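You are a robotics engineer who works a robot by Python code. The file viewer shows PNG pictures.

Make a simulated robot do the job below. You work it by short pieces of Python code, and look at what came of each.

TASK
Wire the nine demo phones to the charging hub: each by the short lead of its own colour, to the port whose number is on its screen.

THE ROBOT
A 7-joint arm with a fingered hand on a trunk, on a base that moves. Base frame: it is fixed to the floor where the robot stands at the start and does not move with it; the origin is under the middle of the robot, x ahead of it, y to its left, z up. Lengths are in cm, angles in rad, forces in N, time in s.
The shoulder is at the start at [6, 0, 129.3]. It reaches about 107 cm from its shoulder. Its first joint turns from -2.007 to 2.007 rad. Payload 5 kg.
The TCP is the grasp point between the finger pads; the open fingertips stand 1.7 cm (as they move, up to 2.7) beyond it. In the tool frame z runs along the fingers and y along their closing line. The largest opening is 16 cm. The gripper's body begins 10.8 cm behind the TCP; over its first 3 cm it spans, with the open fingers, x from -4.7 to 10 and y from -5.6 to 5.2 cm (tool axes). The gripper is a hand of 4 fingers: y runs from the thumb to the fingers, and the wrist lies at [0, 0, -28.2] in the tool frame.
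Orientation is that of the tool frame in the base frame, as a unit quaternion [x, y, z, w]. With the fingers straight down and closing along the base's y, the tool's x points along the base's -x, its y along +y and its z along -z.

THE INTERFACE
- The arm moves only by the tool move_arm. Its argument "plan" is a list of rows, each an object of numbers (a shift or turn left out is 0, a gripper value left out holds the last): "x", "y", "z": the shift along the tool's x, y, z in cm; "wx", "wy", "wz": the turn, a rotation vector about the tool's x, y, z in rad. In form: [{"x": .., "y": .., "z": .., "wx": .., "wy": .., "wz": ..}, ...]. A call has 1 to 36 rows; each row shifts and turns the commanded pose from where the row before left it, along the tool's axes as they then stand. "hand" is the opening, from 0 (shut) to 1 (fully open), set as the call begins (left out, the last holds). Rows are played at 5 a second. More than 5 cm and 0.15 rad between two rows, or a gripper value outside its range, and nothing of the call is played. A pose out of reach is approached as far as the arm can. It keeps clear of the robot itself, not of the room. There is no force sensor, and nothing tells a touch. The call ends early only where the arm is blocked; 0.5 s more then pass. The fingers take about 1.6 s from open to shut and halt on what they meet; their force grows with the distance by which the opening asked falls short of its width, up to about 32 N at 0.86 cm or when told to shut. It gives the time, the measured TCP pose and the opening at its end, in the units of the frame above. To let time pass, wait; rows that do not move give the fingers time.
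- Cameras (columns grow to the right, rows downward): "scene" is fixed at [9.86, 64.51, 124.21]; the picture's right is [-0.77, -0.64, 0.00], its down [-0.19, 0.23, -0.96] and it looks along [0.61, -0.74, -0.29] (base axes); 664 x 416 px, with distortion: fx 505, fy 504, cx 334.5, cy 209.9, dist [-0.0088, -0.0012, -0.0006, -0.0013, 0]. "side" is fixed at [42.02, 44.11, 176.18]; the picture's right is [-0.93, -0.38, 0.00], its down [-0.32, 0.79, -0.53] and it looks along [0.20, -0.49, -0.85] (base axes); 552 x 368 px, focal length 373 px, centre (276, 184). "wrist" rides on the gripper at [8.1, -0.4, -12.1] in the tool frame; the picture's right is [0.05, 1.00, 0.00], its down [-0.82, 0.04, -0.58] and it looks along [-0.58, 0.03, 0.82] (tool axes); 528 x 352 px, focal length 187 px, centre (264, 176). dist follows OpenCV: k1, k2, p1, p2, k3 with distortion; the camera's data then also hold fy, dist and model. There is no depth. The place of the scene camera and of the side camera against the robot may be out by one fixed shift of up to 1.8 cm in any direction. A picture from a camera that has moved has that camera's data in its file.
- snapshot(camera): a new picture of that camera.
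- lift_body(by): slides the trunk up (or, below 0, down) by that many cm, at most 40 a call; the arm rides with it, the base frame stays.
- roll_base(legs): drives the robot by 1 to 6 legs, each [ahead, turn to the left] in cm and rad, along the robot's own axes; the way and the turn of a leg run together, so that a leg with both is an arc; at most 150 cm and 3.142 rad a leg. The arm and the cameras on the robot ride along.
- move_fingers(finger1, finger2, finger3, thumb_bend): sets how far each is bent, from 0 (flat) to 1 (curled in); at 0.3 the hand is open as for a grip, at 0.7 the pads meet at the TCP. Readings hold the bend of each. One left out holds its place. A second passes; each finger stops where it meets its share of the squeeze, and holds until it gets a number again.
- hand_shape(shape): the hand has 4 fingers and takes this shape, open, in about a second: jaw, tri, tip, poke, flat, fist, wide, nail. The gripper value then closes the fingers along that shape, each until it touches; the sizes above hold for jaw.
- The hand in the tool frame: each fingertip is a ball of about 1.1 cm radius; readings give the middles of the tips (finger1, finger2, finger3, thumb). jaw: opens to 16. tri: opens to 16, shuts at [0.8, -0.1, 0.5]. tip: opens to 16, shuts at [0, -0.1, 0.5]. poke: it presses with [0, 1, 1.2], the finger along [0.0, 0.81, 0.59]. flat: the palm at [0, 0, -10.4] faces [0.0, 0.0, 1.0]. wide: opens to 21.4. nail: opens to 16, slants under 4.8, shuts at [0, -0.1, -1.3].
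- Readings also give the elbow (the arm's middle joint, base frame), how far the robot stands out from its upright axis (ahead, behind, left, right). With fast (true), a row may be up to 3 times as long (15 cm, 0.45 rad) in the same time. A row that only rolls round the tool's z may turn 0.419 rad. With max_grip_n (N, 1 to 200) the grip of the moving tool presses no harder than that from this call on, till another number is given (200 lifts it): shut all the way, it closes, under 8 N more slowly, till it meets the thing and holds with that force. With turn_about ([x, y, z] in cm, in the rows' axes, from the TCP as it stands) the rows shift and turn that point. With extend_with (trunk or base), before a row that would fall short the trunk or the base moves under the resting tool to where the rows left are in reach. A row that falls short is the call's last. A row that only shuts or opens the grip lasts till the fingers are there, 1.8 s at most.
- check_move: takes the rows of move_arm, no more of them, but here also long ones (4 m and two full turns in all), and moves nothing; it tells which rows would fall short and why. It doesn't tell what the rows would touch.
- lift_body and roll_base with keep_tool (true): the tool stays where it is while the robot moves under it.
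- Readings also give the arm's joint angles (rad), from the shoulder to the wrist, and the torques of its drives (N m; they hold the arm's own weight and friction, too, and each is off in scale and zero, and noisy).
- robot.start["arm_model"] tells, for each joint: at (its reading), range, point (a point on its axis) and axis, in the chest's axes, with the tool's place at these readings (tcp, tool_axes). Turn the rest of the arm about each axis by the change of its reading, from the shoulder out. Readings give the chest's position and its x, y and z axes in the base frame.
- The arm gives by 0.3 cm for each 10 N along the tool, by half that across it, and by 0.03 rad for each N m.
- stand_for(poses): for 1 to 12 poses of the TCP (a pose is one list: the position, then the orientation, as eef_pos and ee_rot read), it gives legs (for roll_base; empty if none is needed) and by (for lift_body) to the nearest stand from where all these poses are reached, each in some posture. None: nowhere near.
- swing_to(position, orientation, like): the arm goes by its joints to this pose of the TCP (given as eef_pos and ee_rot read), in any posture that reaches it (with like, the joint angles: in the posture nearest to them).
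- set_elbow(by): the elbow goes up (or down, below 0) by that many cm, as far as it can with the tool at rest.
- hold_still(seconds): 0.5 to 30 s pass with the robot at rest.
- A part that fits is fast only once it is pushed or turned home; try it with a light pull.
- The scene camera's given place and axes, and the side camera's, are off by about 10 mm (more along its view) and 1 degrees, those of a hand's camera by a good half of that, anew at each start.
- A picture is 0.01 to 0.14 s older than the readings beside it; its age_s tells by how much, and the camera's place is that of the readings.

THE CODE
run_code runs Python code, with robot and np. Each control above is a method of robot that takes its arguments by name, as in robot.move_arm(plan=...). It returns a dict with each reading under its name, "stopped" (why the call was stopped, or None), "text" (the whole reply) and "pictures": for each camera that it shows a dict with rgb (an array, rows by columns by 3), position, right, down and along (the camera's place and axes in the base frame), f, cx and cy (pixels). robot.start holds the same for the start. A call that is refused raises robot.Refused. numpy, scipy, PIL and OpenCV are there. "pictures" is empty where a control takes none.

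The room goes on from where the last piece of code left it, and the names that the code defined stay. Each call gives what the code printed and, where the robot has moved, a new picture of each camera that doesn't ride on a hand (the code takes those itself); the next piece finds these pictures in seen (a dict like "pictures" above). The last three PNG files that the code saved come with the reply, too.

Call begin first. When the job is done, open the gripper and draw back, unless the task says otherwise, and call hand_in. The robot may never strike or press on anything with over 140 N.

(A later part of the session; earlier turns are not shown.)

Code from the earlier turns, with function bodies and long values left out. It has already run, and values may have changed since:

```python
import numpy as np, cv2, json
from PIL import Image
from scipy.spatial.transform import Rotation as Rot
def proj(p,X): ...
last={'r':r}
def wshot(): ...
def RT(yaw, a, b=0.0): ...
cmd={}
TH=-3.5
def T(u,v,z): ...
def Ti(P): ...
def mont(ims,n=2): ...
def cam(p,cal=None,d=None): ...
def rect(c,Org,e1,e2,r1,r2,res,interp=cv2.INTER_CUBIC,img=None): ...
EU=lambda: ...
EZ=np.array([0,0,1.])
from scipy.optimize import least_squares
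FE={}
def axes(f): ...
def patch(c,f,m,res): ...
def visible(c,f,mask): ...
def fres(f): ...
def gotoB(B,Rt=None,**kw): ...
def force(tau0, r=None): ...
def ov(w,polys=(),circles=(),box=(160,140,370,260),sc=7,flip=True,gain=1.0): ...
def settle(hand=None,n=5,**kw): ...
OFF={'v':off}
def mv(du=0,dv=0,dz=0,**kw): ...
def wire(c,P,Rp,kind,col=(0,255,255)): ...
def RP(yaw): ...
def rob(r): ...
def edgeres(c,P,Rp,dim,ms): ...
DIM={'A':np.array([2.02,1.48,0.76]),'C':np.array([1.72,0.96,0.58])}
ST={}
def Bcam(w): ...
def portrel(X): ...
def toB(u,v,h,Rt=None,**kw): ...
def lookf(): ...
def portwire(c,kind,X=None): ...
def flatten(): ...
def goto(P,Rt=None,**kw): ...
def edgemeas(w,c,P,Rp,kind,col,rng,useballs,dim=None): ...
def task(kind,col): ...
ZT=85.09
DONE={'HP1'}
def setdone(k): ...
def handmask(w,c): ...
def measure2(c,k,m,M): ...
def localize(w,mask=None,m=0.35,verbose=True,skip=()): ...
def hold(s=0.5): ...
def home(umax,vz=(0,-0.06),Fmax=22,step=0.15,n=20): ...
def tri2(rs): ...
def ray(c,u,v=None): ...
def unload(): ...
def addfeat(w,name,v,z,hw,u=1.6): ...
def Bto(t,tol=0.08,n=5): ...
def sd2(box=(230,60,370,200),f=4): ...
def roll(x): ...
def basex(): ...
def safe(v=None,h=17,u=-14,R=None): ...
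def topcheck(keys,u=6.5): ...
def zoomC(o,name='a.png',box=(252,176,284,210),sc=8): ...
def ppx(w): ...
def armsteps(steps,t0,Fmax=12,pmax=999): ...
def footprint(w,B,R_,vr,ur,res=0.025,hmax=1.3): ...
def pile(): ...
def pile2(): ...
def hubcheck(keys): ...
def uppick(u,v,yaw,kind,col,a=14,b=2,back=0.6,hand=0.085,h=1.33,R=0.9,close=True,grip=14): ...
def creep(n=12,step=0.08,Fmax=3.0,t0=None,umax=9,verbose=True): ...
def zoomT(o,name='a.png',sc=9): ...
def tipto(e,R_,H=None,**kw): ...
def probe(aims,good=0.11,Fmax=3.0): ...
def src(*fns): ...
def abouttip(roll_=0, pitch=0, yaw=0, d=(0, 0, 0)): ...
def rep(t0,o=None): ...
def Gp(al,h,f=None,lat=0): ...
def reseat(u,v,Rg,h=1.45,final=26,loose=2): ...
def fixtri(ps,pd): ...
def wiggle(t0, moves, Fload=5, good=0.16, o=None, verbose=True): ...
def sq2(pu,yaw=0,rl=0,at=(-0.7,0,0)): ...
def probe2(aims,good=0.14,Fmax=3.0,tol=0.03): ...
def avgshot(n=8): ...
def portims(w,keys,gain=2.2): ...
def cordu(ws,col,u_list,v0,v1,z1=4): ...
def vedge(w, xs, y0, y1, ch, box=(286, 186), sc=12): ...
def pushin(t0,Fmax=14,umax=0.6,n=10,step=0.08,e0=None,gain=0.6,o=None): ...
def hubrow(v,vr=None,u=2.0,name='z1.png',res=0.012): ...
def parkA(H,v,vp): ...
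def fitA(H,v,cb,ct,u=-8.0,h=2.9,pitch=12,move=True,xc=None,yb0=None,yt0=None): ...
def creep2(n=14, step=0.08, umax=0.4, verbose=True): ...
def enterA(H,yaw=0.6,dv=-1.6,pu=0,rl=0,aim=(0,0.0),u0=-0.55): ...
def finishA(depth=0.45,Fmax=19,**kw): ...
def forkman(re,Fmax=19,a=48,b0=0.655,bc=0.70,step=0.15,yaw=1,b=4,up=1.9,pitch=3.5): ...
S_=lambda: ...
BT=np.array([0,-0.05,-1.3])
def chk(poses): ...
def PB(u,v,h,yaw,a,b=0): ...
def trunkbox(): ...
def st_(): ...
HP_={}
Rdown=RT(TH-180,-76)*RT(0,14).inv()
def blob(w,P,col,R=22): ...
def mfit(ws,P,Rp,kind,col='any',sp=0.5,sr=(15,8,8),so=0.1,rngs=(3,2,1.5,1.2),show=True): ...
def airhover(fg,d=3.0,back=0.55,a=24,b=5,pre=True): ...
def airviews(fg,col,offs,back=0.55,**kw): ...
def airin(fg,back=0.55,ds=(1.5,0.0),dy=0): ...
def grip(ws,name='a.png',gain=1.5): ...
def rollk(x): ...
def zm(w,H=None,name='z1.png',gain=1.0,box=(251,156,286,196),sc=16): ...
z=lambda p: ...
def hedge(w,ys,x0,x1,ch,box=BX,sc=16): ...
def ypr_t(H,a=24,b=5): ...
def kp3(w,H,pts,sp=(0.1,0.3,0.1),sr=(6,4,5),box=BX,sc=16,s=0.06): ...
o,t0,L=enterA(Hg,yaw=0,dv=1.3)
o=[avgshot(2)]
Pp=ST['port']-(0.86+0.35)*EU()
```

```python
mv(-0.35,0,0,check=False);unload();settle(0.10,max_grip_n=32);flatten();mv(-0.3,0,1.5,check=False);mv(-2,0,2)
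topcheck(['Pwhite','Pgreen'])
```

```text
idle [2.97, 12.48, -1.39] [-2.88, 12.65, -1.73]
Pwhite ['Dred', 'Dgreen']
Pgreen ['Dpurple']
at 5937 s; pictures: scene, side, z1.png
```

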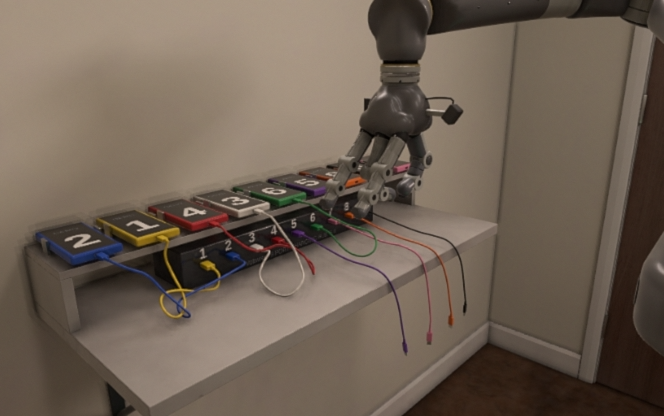

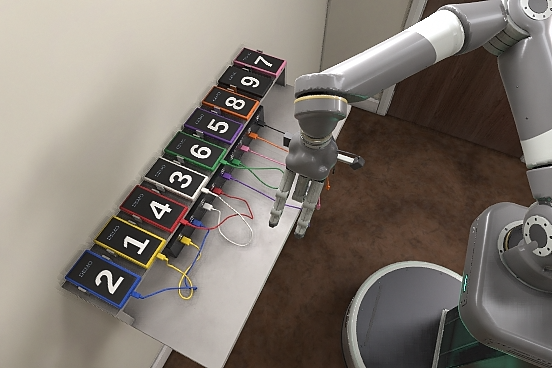

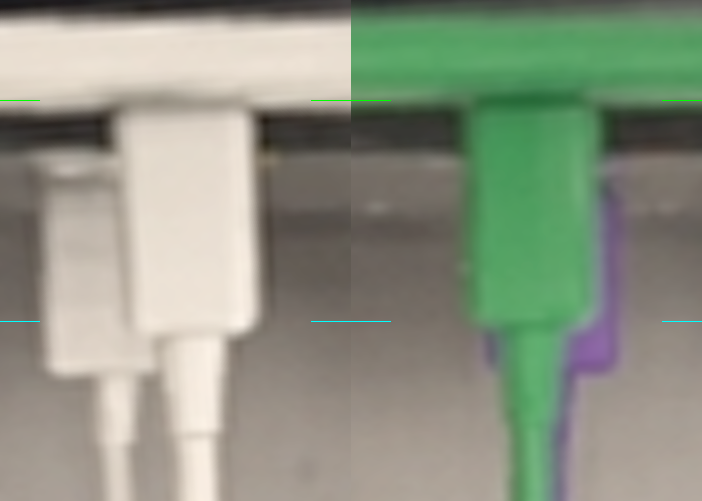

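```python
setdone('Pgreen');print({k:(Ti(f['X']).round(2).tolist(),f['pl'],f['hw']) for k,f in FE.items()})
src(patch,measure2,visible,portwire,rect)
```

```text
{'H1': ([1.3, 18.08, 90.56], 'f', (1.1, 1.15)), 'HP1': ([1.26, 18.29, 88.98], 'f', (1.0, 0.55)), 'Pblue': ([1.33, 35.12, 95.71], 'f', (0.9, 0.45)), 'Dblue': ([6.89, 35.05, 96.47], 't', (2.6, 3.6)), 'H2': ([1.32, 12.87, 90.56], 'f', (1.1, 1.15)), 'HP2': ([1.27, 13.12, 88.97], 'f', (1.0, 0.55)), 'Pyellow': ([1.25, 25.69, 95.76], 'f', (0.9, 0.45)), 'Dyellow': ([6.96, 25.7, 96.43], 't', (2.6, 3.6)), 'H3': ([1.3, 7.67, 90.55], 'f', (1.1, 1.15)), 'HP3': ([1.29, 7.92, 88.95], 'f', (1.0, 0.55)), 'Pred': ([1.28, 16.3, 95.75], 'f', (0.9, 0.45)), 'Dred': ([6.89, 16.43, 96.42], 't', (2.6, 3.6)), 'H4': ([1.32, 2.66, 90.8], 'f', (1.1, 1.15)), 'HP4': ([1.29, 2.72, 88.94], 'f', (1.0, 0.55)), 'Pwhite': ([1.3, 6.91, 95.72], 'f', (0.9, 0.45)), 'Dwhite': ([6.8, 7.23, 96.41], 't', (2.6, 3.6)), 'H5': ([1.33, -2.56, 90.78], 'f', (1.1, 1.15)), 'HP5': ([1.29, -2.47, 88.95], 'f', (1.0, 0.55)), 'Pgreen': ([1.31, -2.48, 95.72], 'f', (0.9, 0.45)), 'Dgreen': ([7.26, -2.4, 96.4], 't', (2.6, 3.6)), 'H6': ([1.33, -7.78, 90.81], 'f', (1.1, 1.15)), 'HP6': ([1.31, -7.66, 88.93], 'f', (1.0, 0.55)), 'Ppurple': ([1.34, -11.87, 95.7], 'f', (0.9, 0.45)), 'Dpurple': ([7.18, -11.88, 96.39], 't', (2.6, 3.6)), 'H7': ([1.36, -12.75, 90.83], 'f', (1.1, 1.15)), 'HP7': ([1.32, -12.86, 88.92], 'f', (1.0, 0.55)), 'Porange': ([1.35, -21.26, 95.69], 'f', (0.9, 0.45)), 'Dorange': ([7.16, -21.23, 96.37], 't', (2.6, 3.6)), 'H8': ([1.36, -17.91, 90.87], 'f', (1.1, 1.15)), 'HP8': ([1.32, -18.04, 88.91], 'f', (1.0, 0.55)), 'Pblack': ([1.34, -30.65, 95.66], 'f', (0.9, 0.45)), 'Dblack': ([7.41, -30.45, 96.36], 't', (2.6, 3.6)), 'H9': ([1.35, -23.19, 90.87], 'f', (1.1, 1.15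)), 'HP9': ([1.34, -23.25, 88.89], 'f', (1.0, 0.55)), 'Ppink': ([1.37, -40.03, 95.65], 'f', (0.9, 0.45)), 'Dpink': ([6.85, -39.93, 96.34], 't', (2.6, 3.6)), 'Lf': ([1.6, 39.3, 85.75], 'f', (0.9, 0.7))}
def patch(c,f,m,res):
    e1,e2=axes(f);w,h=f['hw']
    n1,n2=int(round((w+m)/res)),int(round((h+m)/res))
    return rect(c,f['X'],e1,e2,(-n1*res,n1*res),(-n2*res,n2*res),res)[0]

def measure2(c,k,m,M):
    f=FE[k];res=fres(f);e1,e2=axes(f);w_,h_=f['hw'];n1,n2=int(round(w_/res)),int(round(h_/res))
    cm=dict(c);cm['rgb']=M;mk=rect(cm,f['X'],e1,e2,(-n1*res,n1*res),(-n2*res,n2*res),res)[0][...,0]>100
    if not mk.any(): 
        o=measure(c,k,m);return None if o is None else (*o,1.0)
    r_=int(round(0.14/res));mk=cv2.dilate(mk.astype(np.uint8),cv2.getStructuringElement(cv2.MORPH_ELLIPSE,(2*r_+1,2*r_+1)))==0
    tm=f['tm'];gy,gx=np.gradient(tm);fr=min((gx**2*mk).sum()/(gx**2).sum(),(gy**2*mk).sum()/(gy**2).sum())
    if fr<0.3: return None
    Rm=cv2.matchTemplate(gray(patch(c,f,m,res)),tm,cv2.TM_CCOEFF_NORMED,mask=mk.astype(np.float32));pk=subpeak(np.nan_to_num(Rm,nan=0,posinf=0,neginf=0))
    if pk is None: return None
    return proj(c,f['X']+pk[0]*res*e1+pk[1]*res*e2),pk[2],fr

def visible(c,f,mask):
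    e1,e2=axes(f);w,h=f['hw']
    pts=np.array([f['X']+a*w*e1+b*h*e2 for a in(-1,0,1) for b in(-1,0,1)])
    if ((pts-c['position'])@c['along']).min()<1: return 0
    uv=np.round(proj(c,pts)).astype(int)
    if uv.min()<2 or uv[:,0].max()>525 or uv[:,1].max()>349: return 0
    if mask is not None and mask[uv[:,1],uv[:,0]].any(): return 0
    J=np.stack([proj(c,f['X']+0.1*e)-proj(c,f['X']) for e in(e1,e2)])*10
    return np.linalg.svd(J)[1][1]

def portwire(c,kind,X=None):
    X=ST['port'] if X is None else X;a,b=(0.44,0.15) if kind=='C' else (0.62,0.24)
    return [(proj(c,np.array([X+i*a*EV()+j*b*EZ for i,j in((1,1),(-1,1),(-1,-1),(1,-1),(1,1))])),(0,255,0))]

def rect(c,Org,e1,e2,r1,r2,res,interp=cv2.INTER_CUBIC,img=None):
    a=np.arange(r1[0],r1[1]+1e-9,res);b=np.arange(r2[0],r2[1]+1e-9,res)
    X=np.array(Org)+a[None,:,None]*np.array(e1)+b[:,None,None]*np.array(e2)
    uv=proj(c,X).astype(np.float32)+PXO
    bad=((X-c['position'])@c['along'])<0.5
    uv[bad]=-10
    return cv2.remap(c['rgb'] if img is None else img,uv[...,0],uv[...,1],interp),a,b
at 5937 s; pictures: none, as the robot has not moved
```

```python
trunkbox();safe(v=-40,h=15,u=-13,R=RT(TH,22,4.5));settle(0.03);flatten();ws=[]
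for u_,h_ in[(-10,13),(-5.5,11.5),(-3.0,10.6)]:
    toB(u_,-40,h_,step=1.5,pad=1);hold();w=avgshot(5);localize(w,skip=DONE);ws.append(w)
st_()
Image.fromarray(np.vstack([cv2.resize(x['rgb'][::-1,::-1][90:260,60:480],None,fx=3,fy=3,interpolation=cv2.INTER_CUBIC) for x in (ws[0],ws[2])])).save('z1.png')
```

```text
idle [2.96, 12.52, -1.4] [-2.97, 12.68, -1.67]
loc ['H8', 'Dblack', 'Ppink', 'Dpink'] rms 0.05 d [ 0.08 -0.03 -0.05] [-0.07 -0.01 -0.03]
loc ['Dblack*0.8', 'Ppink', 'Dpink'] rms 0.05 d [-0.    0.06 -0.09] [ 0.02  0.04 -0.01]
loc ['Ppink', 'Dpink'] rms 0.08 d [ 0.    0.12 -0.09] [0.01 0.05 0.07]
   [ -3.3 -40.   95.8] [1.253, 1.433, 1.492, 1.225, -1.731, 1.37, -1.943] [21.63, -35.42, 121.04] 115.89
at 5950 s; pictures: scene, side, z1.png
```

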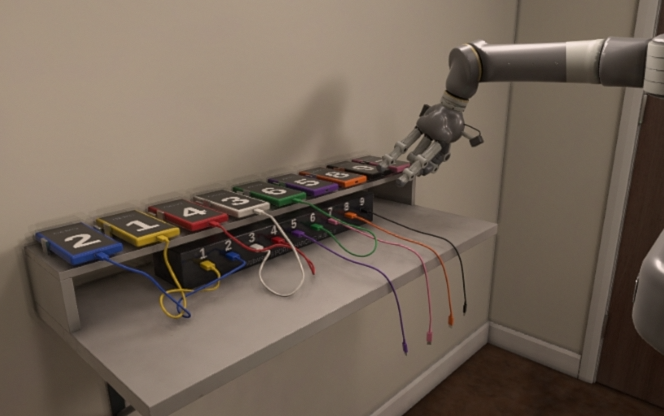

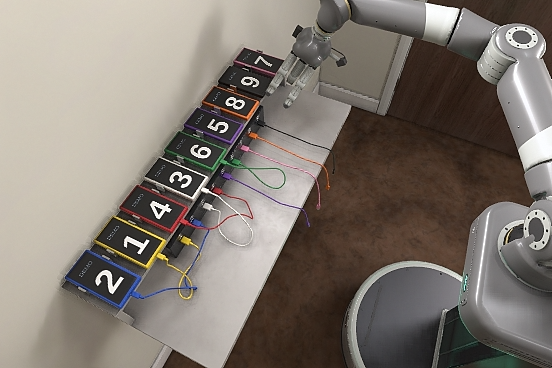

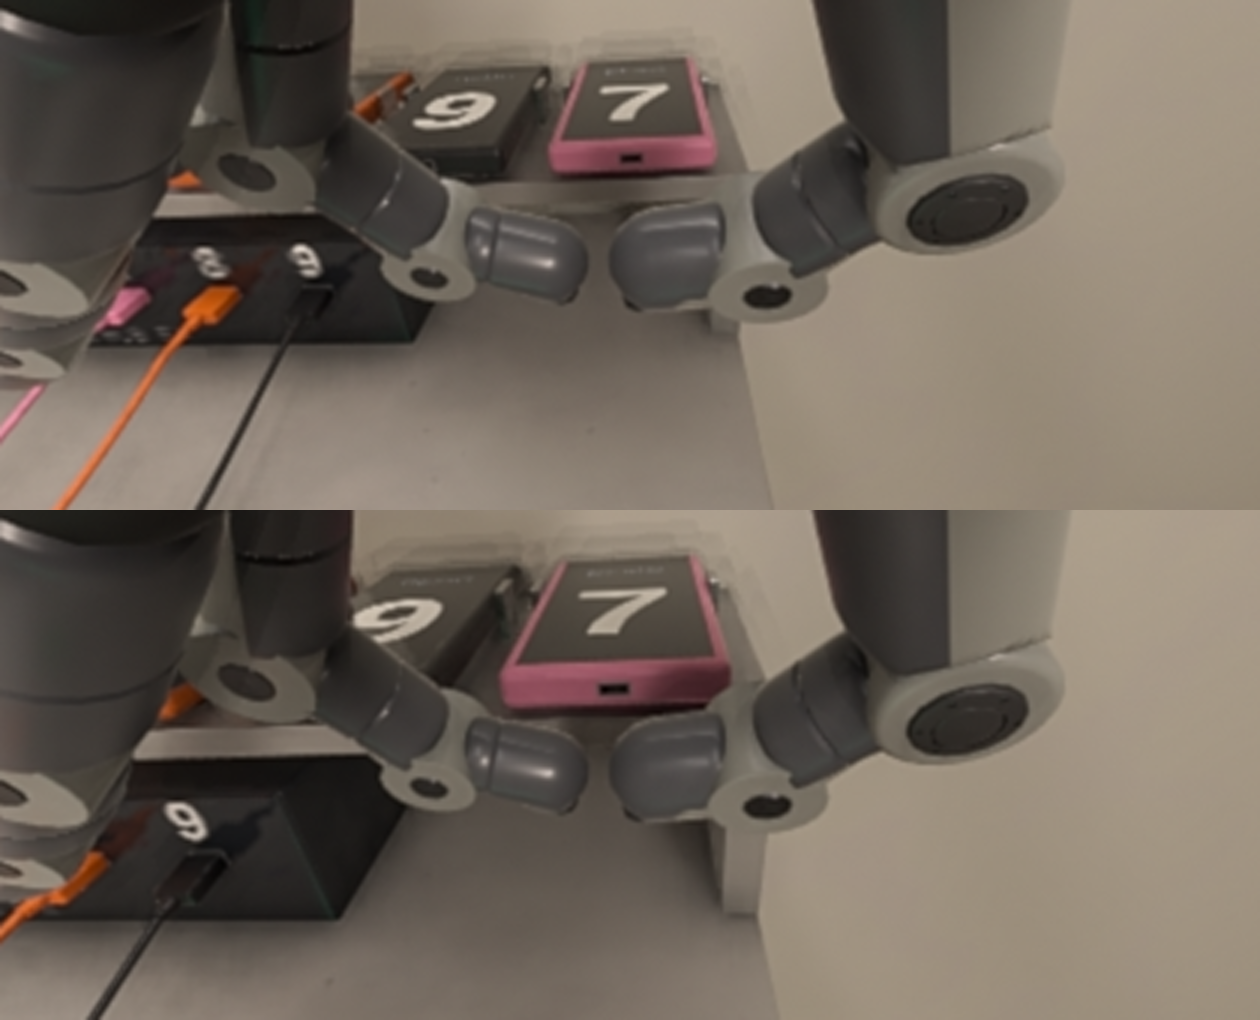

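```python
w=ws[2];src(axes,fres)
tms=[addfeat(w,'Rf',-44.3,85.65,(1.2,0.9),u=1.6),addfeat(w,'Hc',-27.0,85.45,(1.1,0.9),u=1.33),addfeat(w,'H9b',-23.19,90.87,(1.1,1.15),u=1.35),addfeat(w,'KL',-37.0,96.0,(0.75,0.6),u=1.45)]
Image.fromarray(np.hstack([cv2.resize(np.uint8(np.clip((t-t.min())/(np.ptp(t))*255,0,255)),(300,260)) for t in tms])).save('z1.png')
for u_,v_,h_ in[(-3.6,-38.7,10.6),(-2.4,-40,10.6),(-2.0,-40,10.7)]:
    toB(u_,v_,h_,step=1,pad=1);hold();w=avgshot(3);localize(w,skip=tuple(DONE)+('Ppink',));c=cam(w)
    M=np.stack([handmask(w,c)*255]*3,-1).astype(np.uint8);o_=measure2(c,'Ppink',0.3,M);print('   port res',None if o_ is None else ((o_[0]-proj(c,FE['Ppink']['X'])).round(2),round(o_[1],2)))
mv(-3,0,1.5);safe()
```

```text
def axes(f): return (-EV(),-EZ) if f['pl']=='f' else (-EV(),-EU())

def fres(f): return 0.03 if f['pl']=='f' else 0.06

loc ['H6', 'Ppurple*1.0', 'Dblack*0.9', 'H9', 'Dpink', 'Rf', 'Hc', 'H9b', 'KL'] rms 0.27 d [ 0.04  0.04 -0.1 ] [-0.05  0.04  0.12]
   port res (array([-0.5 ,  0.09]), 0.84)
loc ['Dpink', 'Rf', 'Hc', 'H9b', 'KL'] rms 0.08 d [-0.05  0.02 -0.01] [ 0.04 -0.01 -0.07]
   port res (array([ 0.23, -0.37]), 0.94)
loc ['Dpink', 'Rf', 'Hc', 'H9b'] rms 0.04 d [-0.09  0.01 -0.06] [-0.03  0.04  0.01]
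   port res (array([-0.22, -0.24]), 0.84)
at 5957 s; pictures: scene, side, z1.png
```

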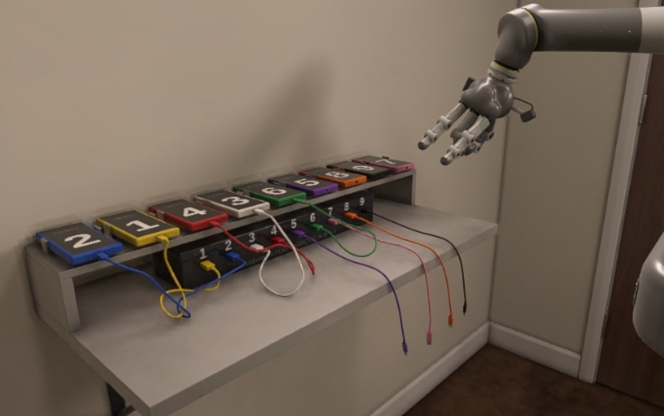

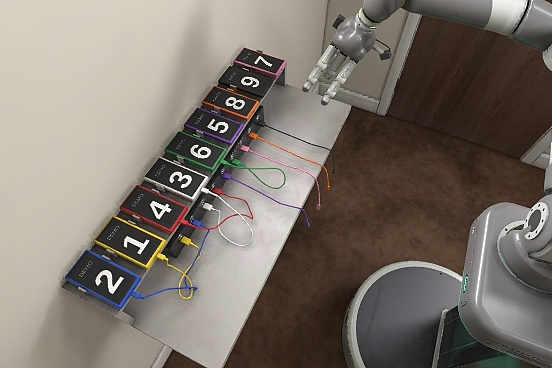

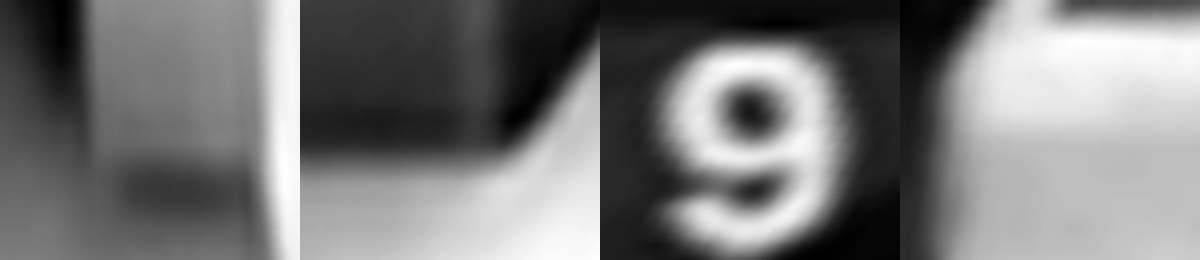

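```python
PINKF={k:FE.pop(k) for k in('Rf','Hc','H9b','KL')}
def tolevel(v):
    safe(v=-12,h=20,u=-18,R=RT(TH,10));roll(-18-basex());trunkbox()
    for q in [(-36,-14,14,-60,10),(-36,-14,10,-120,10),(-36,-14,8,-180,10),(-36,-14,2,-180,-20),(-35,-14,-6,-180,-50),(-33,v,-12,-180,-72)]:
        toB(*q[:3],RT(TH+q[3],q[4]),step=2.5,rstep=0.13)
    st_();settle(0.10);flatten()
tolevel(-14)
hold();w=wshot();Image.fromarray(cv2.resize(w['rgb'][40:200,130:450],None,fx=3,fy=3,interpolation=cv2.INTER_CUBIC)).save('a.png')
def survey3(col,g,d=-4.5,R=28):
    ws=[]
    for dv,du,dz in[(0,d-2,0),(4.5,d,0),(-4.5,d,0),(0,d,-5)]:
        toB(g[0]+du,g[1]+dv,g[2]+dz,step=1.5,pad=1);hold();ws.append(avgshot(3))
    P0=T(g[0],g[1],ZT+g[2])
    for it in range(2):
        bl=[blob(w,P0,col,R=R if it==0 else 16) for w in ws];q=tri2([ray(cam(w),*b) for w,b in zip(ws,bl)]);P0=T(q[0],q[1],ZT+q[2])
    print('  blob',q.round(2));return ws,q
ws,q=survey3('pink',HP_['pink'])
fs=[mfit(ws,T(q[0],q[1],ZT+q[2]-0.25),Rdown*Rot.from_euler('x',tw,degrees=True),'C',sr=(25,10,10)) for tw in(60,0,-45)]
```

```text
[-33.1 -14.3  73.1] [0.304, 1.358, -0.04, 2.091, 0.351, -1.897, 2.133] [24.96, -11.79, 120.4] 116.01
  idle [3.06, 12.38, -1.41] [-3.01, 12.66, -1.67]
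  blob [-23.6  -14.26 -14.34]
  mfit [-23.8  -14.13 -14.7 ] twist,pitch,yaw [59.9 -4.5 -5.6] n [38, 42, 39, 62] off 0.12 cost 0.100
  mfit [-23.59 -14.16 -14.9 ] twist,pitch,yaw [ 5.2 -6.3 -6.9] n [35, 40, 26, 57] off 0.08 cost 0.164
  mfit [-23.31 -14.16 -15.16] twist,pitch,yaw [-1.2 -9.5 -7.3] n [34, 37, 29, 58] off 0.1 cost 0.198
at 5987 s; pictures: scene, side, a.png, z1.png
```

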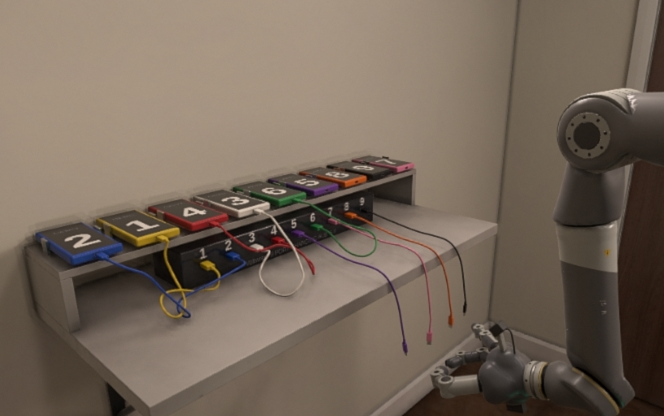

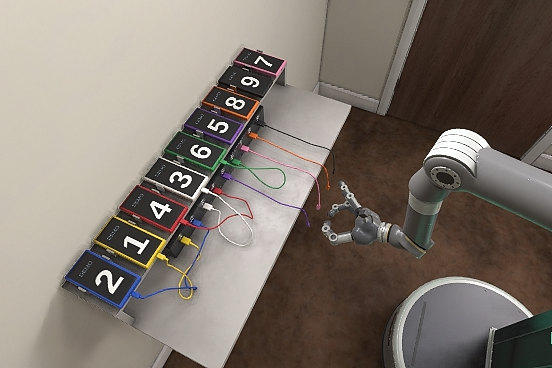

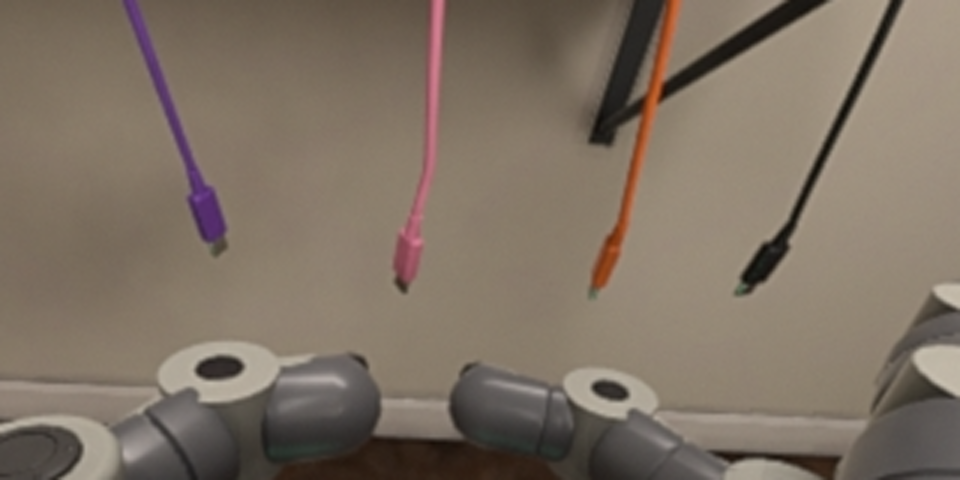

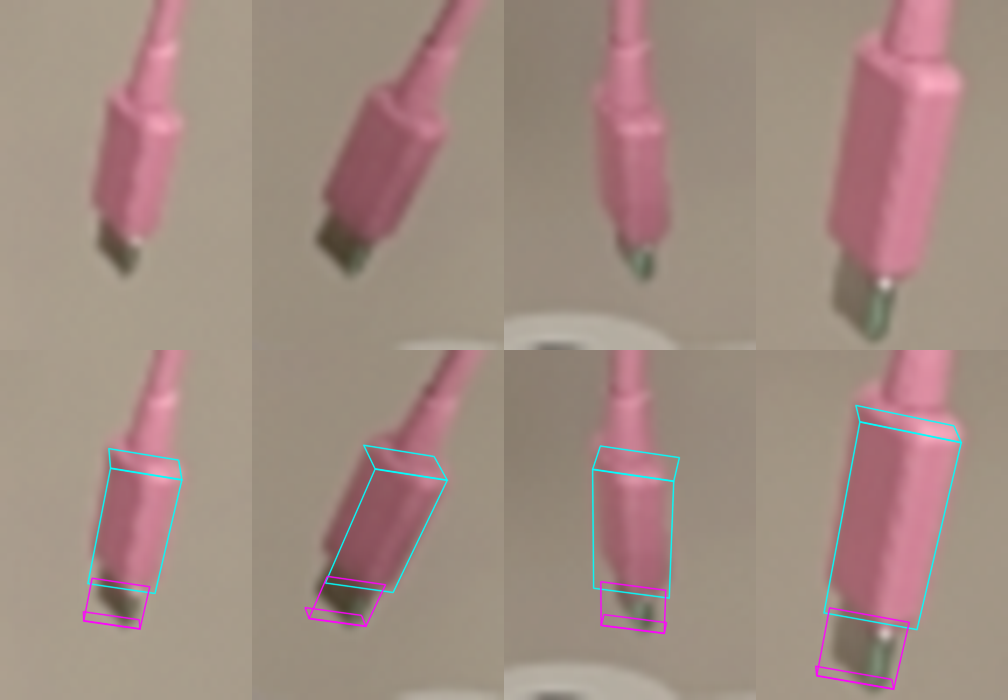

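```python
fpink=fs[0];toB(-31,-10,-14,step=2)
ws,q=survey3('purple',HP_['purple'])
fs=[mfit(ws,T(q[0],q[1],ZT+q[2]-0.25),Rdown*Rot.from_euler('x',tw,degrees=True),'C',sr=(25,12,10)) for tw in(30,-30)]
```

```text
blob [-22.92  -6.66 -13.61]
  mfit [-22.8   -6.61 -14.25] twist,pitch,yaw [11.9 -4.8  7.6] n [31, 18, 38, 59] off 0.12 cost 0.151
  mfit [-23.22  -6.62 -13.81] twist,pitch,yaw [-67.   -3.5   6.9] n [37, 35, 41, 62] off 0.09 cost 0.075
at 5996 s; pictures: scene, side, z1.png
```

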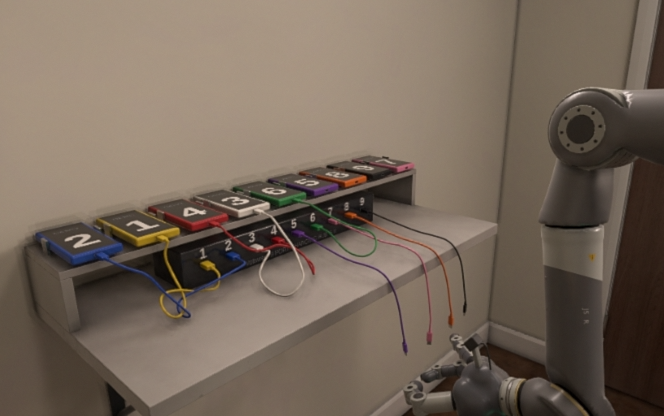

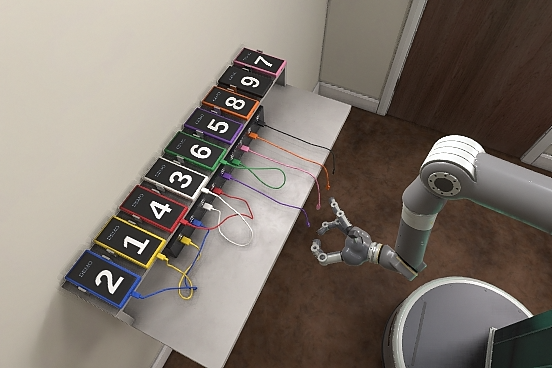

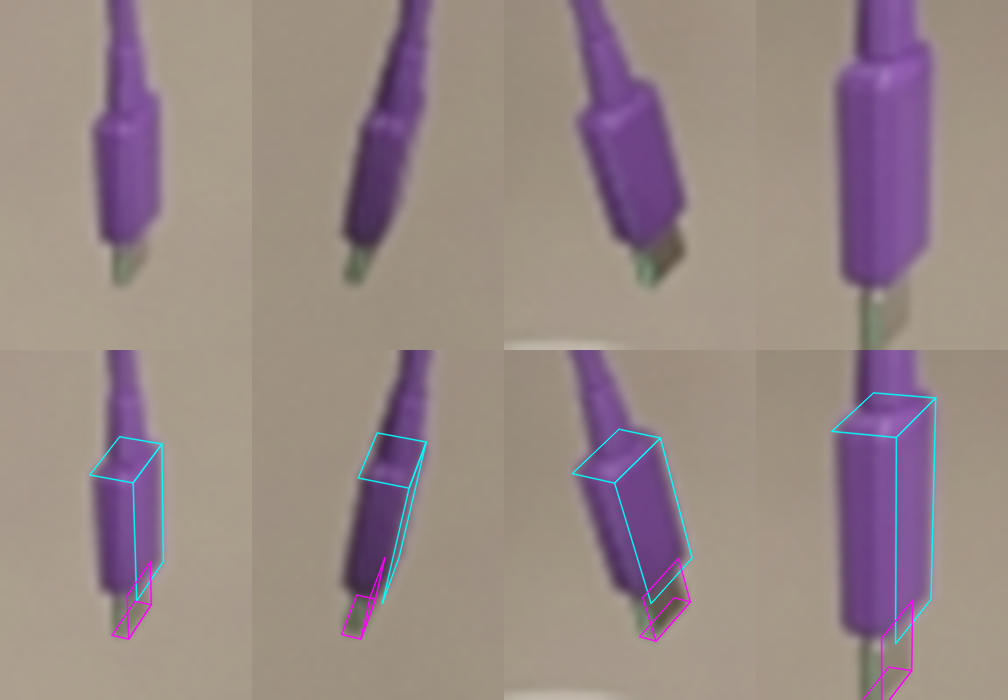

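```python
fp=fs[1];task('C','purple')
def Rlev(ang,a=-70,b=0): return Rot.from_euler('z',-ang,degrees=True)*RT(TH-180,a,b)
def twistgrab(fp,ang0,up=2.2):
    X=fp[0]+fp[1].apply([-up,0,0]);R_=Rlev(ang0);d=R_.apply([0,0,1.]);d[2]=0;d/=np.linalg.norm(d);o=[]
    gotoB(X-5*d,R_,step=1.5,rstep=0.12)
    for s in(2.5,0):
        gotoB(X-s*d-OFF['v'],step=0.7,pad=1);hold();w=wshot();OFF['v']=OFF['v']+0.8*(Bcam(w)-(X-s*d));o.append(w)
    gotoB(X-OFF['v'],step=0.7,pad=1);hold();o.append(wshot())
    settle(0.0,max_grip_n=8);flatten();o.append(wshot());print(last['r']['fingertips'])
    Image.fromarray(mont([ov(x,box=(240,135,296,215),sc=6,gain=1.4,flip=False) for x in o],4)).save('a.png');return X
toB(-30,-6.6,-12,step=2);X=twistgrab(fp,0)
r=chk([(X-2*EU()+0.5*EZ-Rlev(a_).apply(BT),Rlev(a_)) for a_ in(35,72)])
```

```text
idle [2.98, 12.01, -1.07] [-2.99, 12.43, -1.58]
[[2.98, 12.01, -1.07], [-0.01, 0.82, -1.13], [-2.99, 12.43, -1.58], [-0.03, -1.36, -1.37]]
every row is in reach
fingertips at the last pose, as now bent (base frame): [[39.6, -9.0, 76.7], [50.2, -5.1, 73.9], [38.6, -6.8, 71.2], [52.2, -4.4, 74.0]]
at 6011 s; pictures: scene, side, a.png
```

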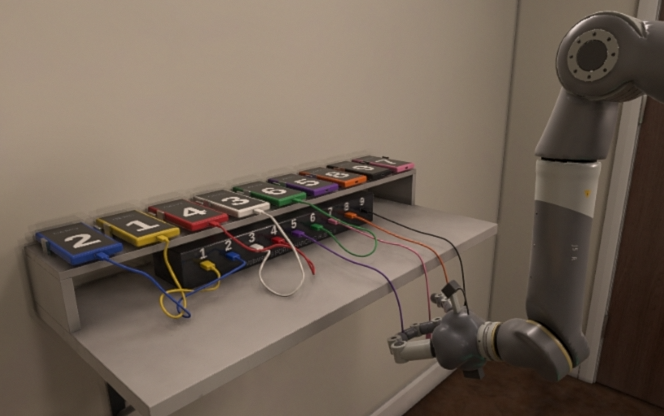

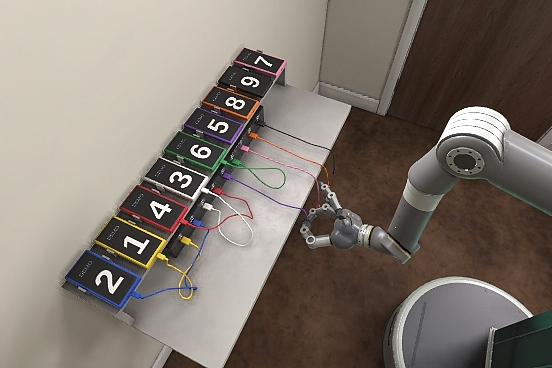

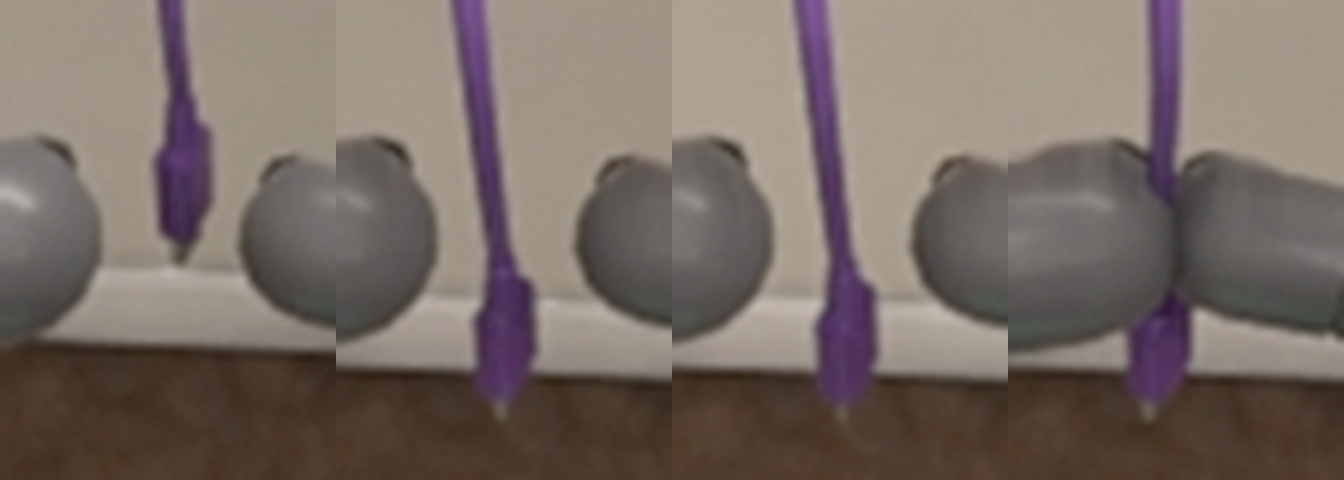

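```python
o=[]
for a_,du,dz in[(20,-1.5,0.7),(45,-2.5,1.0),(70,-2.5,1.0)]:
    gotoB(X+du*EU()+dz*EZ-OFF['v'],Rlev(a_),step=1,rstep=0.09,pad=1);o.append(wshot())
st_();gotoB(X-1.0*EU()+0.3*EZ-OFF['v'],step=0.6,pad=1);hold(1);sd=sd2((250,160,400,310),5)
settle(0.10,max_grip_n=32);flatten();o.append(wshot());hold(2);o.append(wshot())
Image.fromarray(mont([ov(x,box=(235,135,296,215),sc=5,gain=1.4,flip=False) for x in o],5)).save('a.png');Image.fromarray(sd).save('z1.png')
```

```text
[-25.5  -6.5  74.6] [-0.021, 1.485, 0.468, 1.323, 1.969, -1.953, 1.77] [27.13, 2.49, 115.46] 115.76
  idle [2.96, 12.52, -1.5] [-3.02, 12.64, -1.72]
at 6022 s; pictures: scene, side, a.png, z1.png
```

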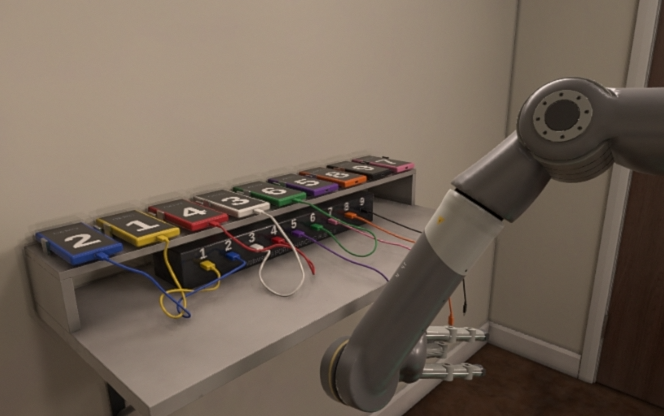

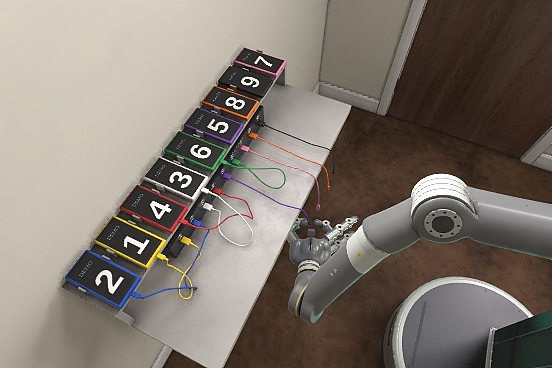

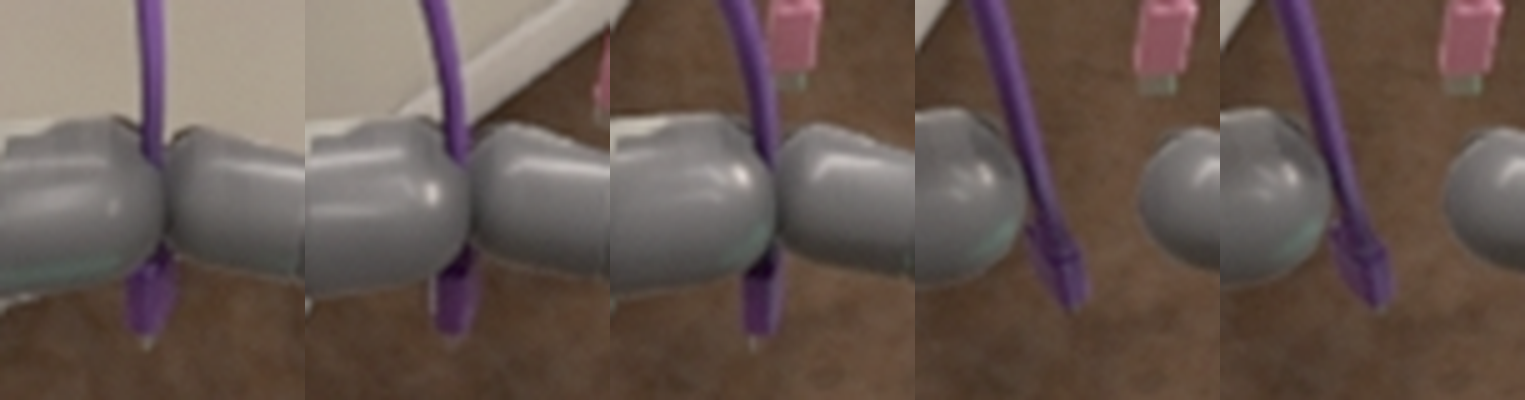

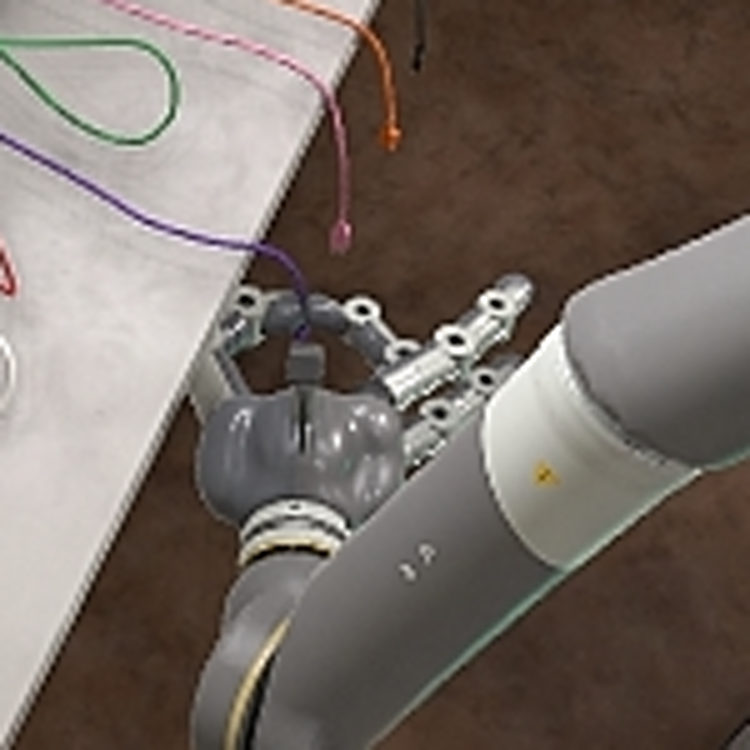

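```python
def backoff(d=4):
    z=cmd['R'].apply([0,0,1.]);z[2]=0;z/=np.linalg.norm(z);goto(cmd['P']-d*z,step=0.7,pad=1)
mv(0.5,0,0,check=False);backoff(4.5);mv(-3,0,0);toB(-31,-6.6,-13,Rlev(0,-72),step=1.5,rstep=0.12);hold(1)
ws,q=survey3('purple',np.array([-23.2,-6.6,-13.8]))
fs=[mfit(ws,T(q[0],q[1],ZT+q[2]-0.25),Rdown*Rot.from_euler('x',tw,degrees=True),'C',sr=(25,12,10)) for tw in(20,-35)]
```

```text
blob [-23.1   -6.42 -13.81]
  mfit [-22.85  -6.4  -14.5 ] twist,pitch,yaw [ 54.6 -26.5   6. ] n [36, 24, 34, 53] off 0.1 cost 0.265
  mfit [-23.37  -6.4  -14.05] twist,pitch,yaw [-63.8  -4.3   7. ] n [37, 34, 40, 59] off 0.08 cost 0.058
at 6036 s; pictures: scene, side, z1.png
```

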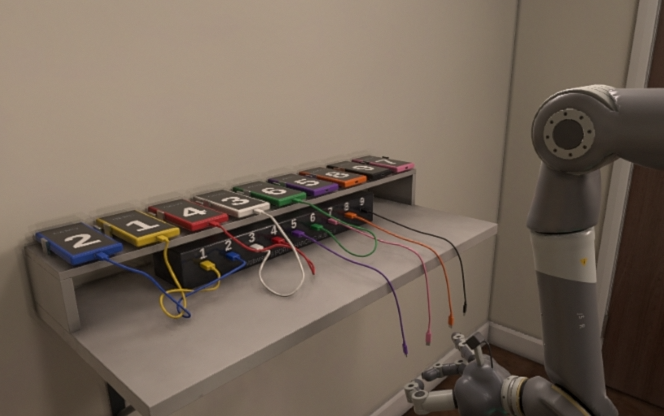

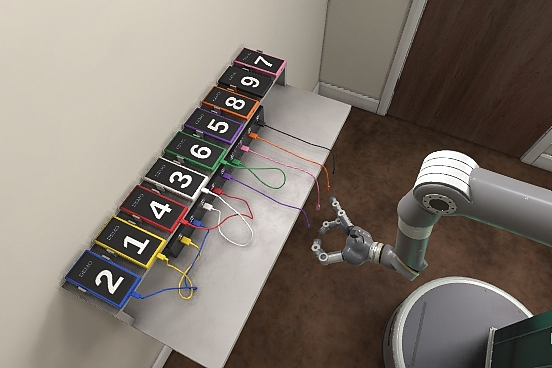

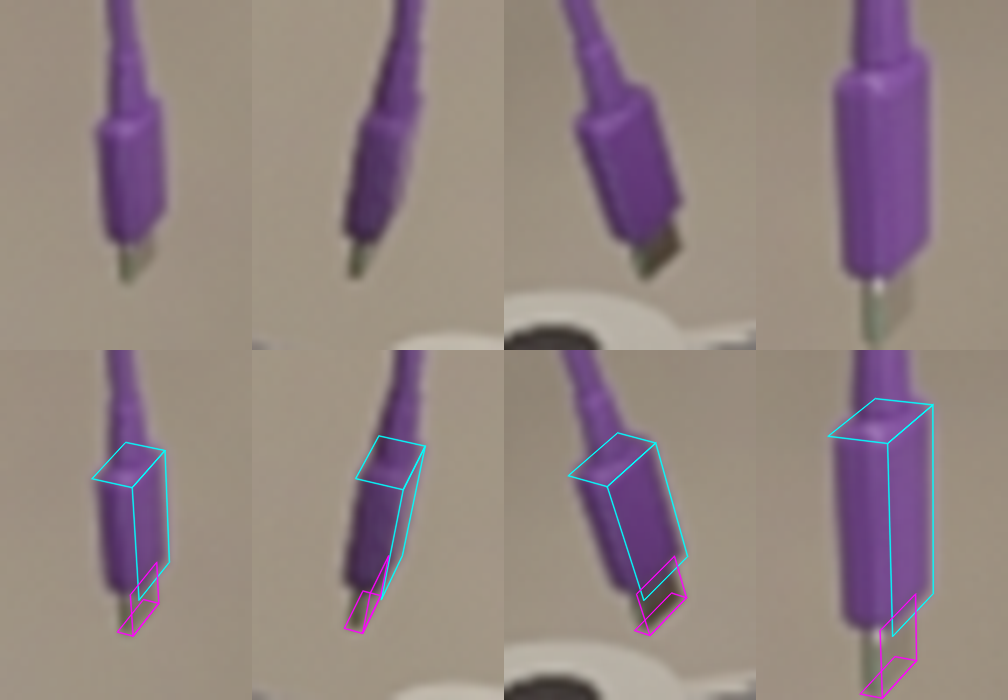

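```python
fpurple=fs[1];task('C','pink');fg=fpink
toB(-31,-12,-13,step=2);w=airhover(fg)
ws,q=airviews(fg,'pink',[(-0.55,0,3),(0,5.0,4),(5,1.0,4.5),(0,1.5,6.5)])
fg=mfit(ws,T(q[0],q[1],ZT+q[2]-0.25),fg[1],'C',sr=(10,6,6),rngs=(3,3,2,1.5,1.2))
Image.fromarray(cv2.resize(ws[0]['rgb'],None,fx=2,fy=2,interpolation=cv2.INTER_CUBIC)).save('a.png')
```

```text
B in plug frame [-0.59 -0.06  3.08] [0.051, 1.381, 0.346, 1.478, 1.778, -1.515, 1.562]
  blob [-23.54 -14.07 -14.14]
  mfit [-23.95 -13.28 -13.65] twist,pitch,yaw [51.  -3.7 -8.5] n [42, 34, 50, 42] off 0.17 cost 0.154
at 6050 s; pictures: scene, side, z1.png, a.png
```

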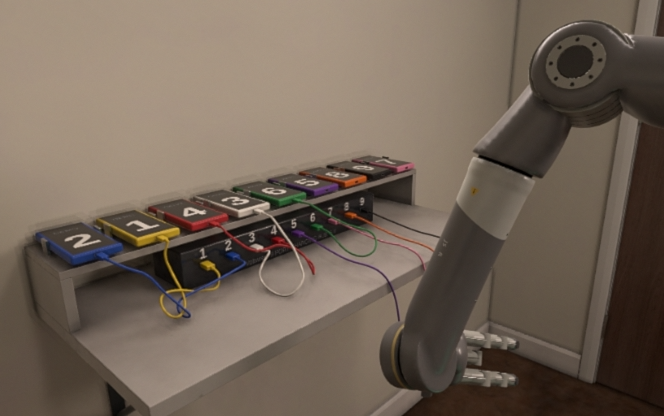

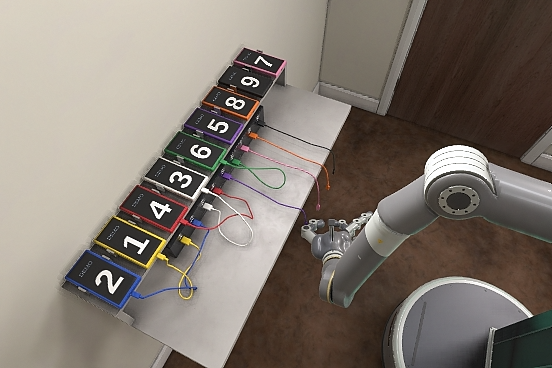

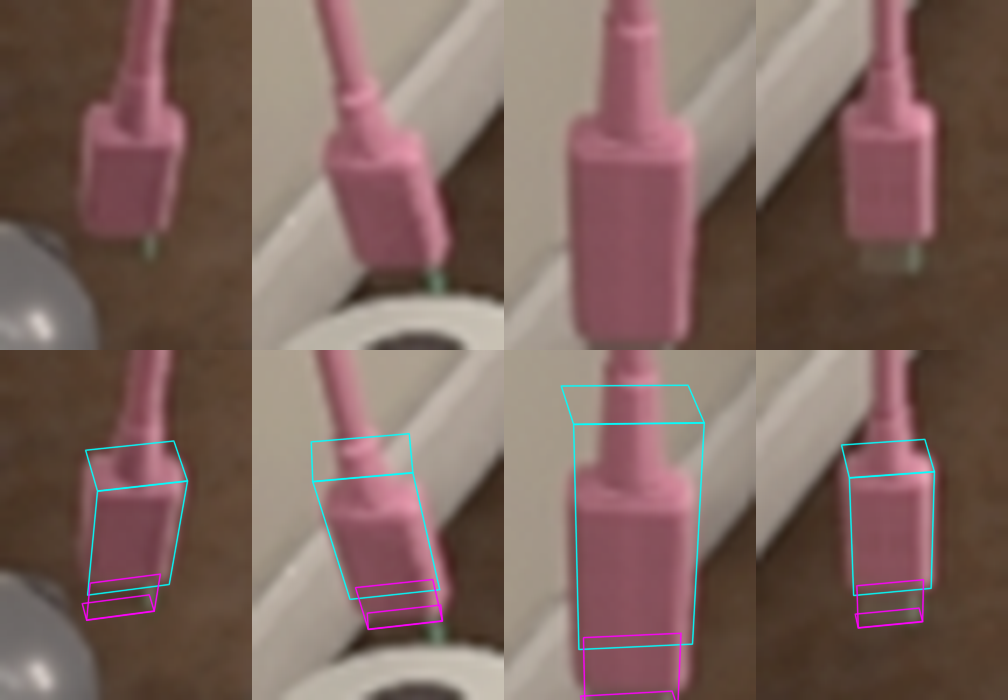

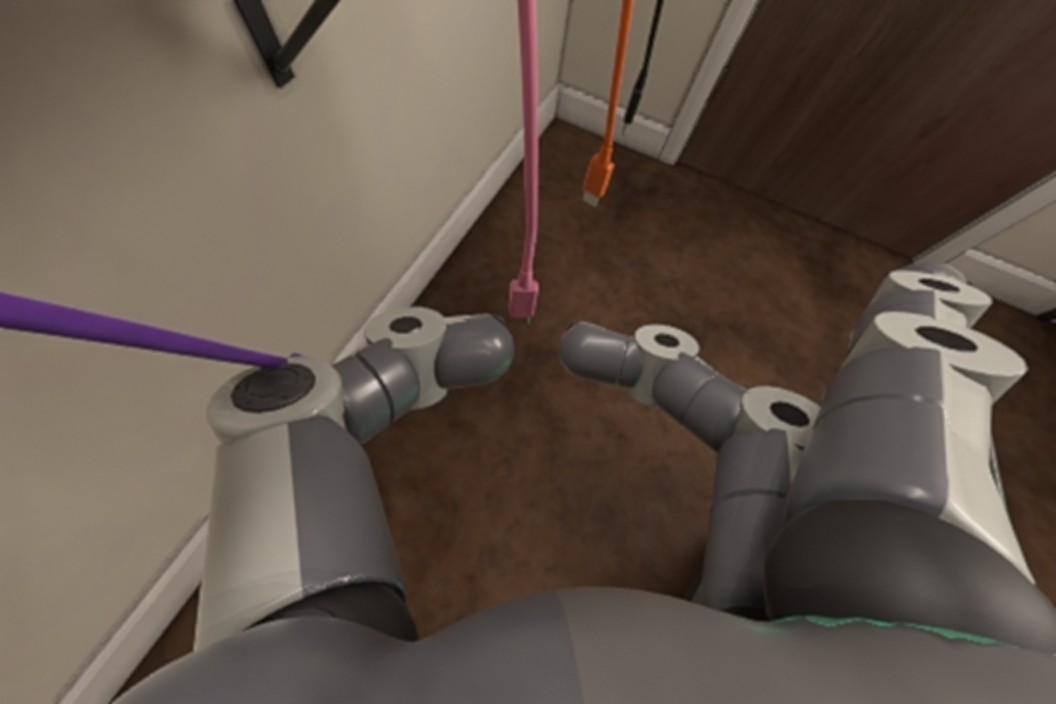

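```python
fg=mfit(ws,fpink[0]+0.15*EU(),fpink[1],'C',sp=0.3,sr=(10,6,6),rngs=(3,3,2.5,2,1.5,1.2))
```

```text
mfit [-23.96 -13.3  -13.84] twist,pitch,yaw [51.5 -3.9 -8.4] n [42, 45, 52, 42] off 0.24 cost 0.189
at 6050 s; pictures: z1.png
```

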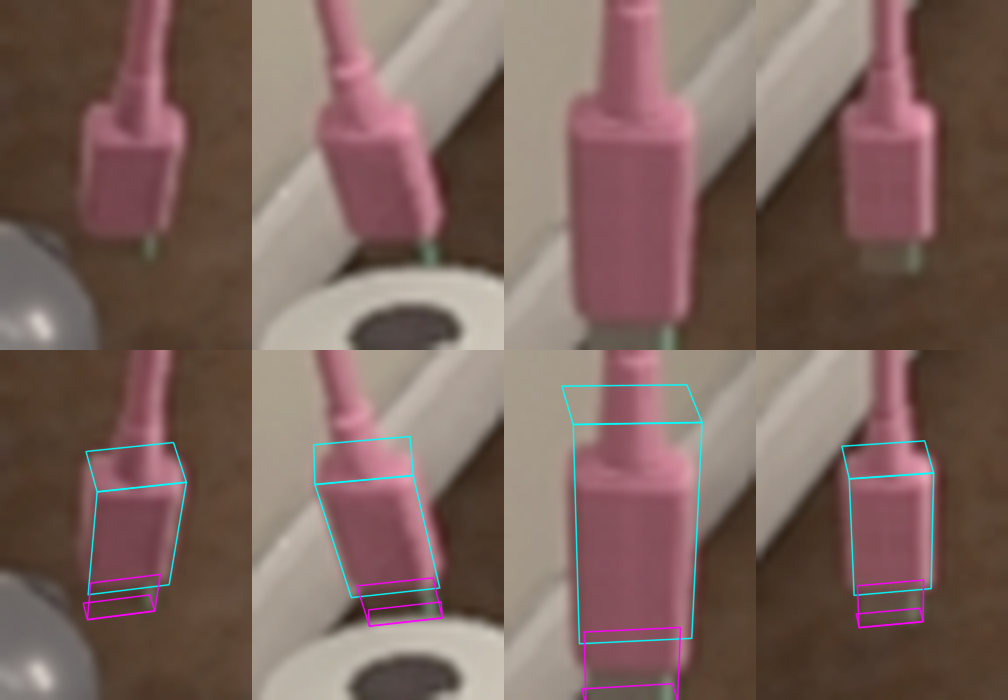

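```python
def mfit(ws,P,Rp,kind,col='any',sp=0.5,sr=(15,8,8),so=0.06,rngs=(3,2,1.5,1.2),show=True):
    n=len(ws);sig=np.concatenate([[sp]*3,np.radians(sr),[so]*(3*n),[0.5]*n]);x=np.zeros(len(sig));cs=[cam(w) for w in ws]
    get=lambda x,k=None:(P+x[:3]+(0 if k is None else x[6+3*k:9+3*k]),Rp*Rot.from_rotvec(x[3:6]))
    for rng in rngs:
        M=[edgemeas(w,c,*get(x,k),kind,col,rng,True) for k,(w,c) in enumerate(zip(ws,cs))]
        f=lambda y:np.concatenate([rob((edgeres(c,*get(y*sig,k),DIM[kind],m)-(y*sig)[6+3*n+k])/0.3)*0.5 for k,(c,m) in enumerate(zip(cs,M)) if len(m)>3]+[y])
        s=least_squares(f,x/sig,max_nfev=8);x=s.x*sig
    N=sum(len(m) for m in M);Rr=Rdown.inv()*get(x)[1]
    print('  mfit',(Ti(get(x)[0])-[0,0,ZT]).round(2),'twist,pitch,yaw',Rr.as_euler('xyz',degrees=True).round(1),'n',[len(m) for m in M],'off',np.abs(x[6:6+3*n]).max().round(2),'dil',x[6+3*n:].round(1),'cost %.3f'%(s.cost/max(N,1)))
    ims=[]
    for k,(w,c) in enumerate(zip(ws,cs)):
        p=np.int32(proj(c,get(x,k)[0]));b=(p[0]-18,p[1]-24,p[0]+18,p[1]+26);ims.append(np.vstack([ov(w,box=b,sc=7,gain=1.3,flip=False),ov(w,wire(c,*get(x,k),kind),box=b,sc=7,gain=1.3,flip=False)]))
    if show: Image.fromarray(np.hstack(ims)).save('z1.png')
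    return get(x)
fg=mfit(ws,T(-23.6,-13.9,ZT-14.45),fpink[1],'C',sp=0.3,sr=(10,6,6),rngs=(3,3,2.5,2,1.5,1.2))
```

```text
mfit [-23.65 -13.76 -14.63] twist,pitch,yaw [55.1 -2.8 -6.2] n [37, 42, 64, 40] off 0.09 dil [0.7 0.5 0.7 0.7] cost 0.132
at 6050 s; pictures: z1.png
```

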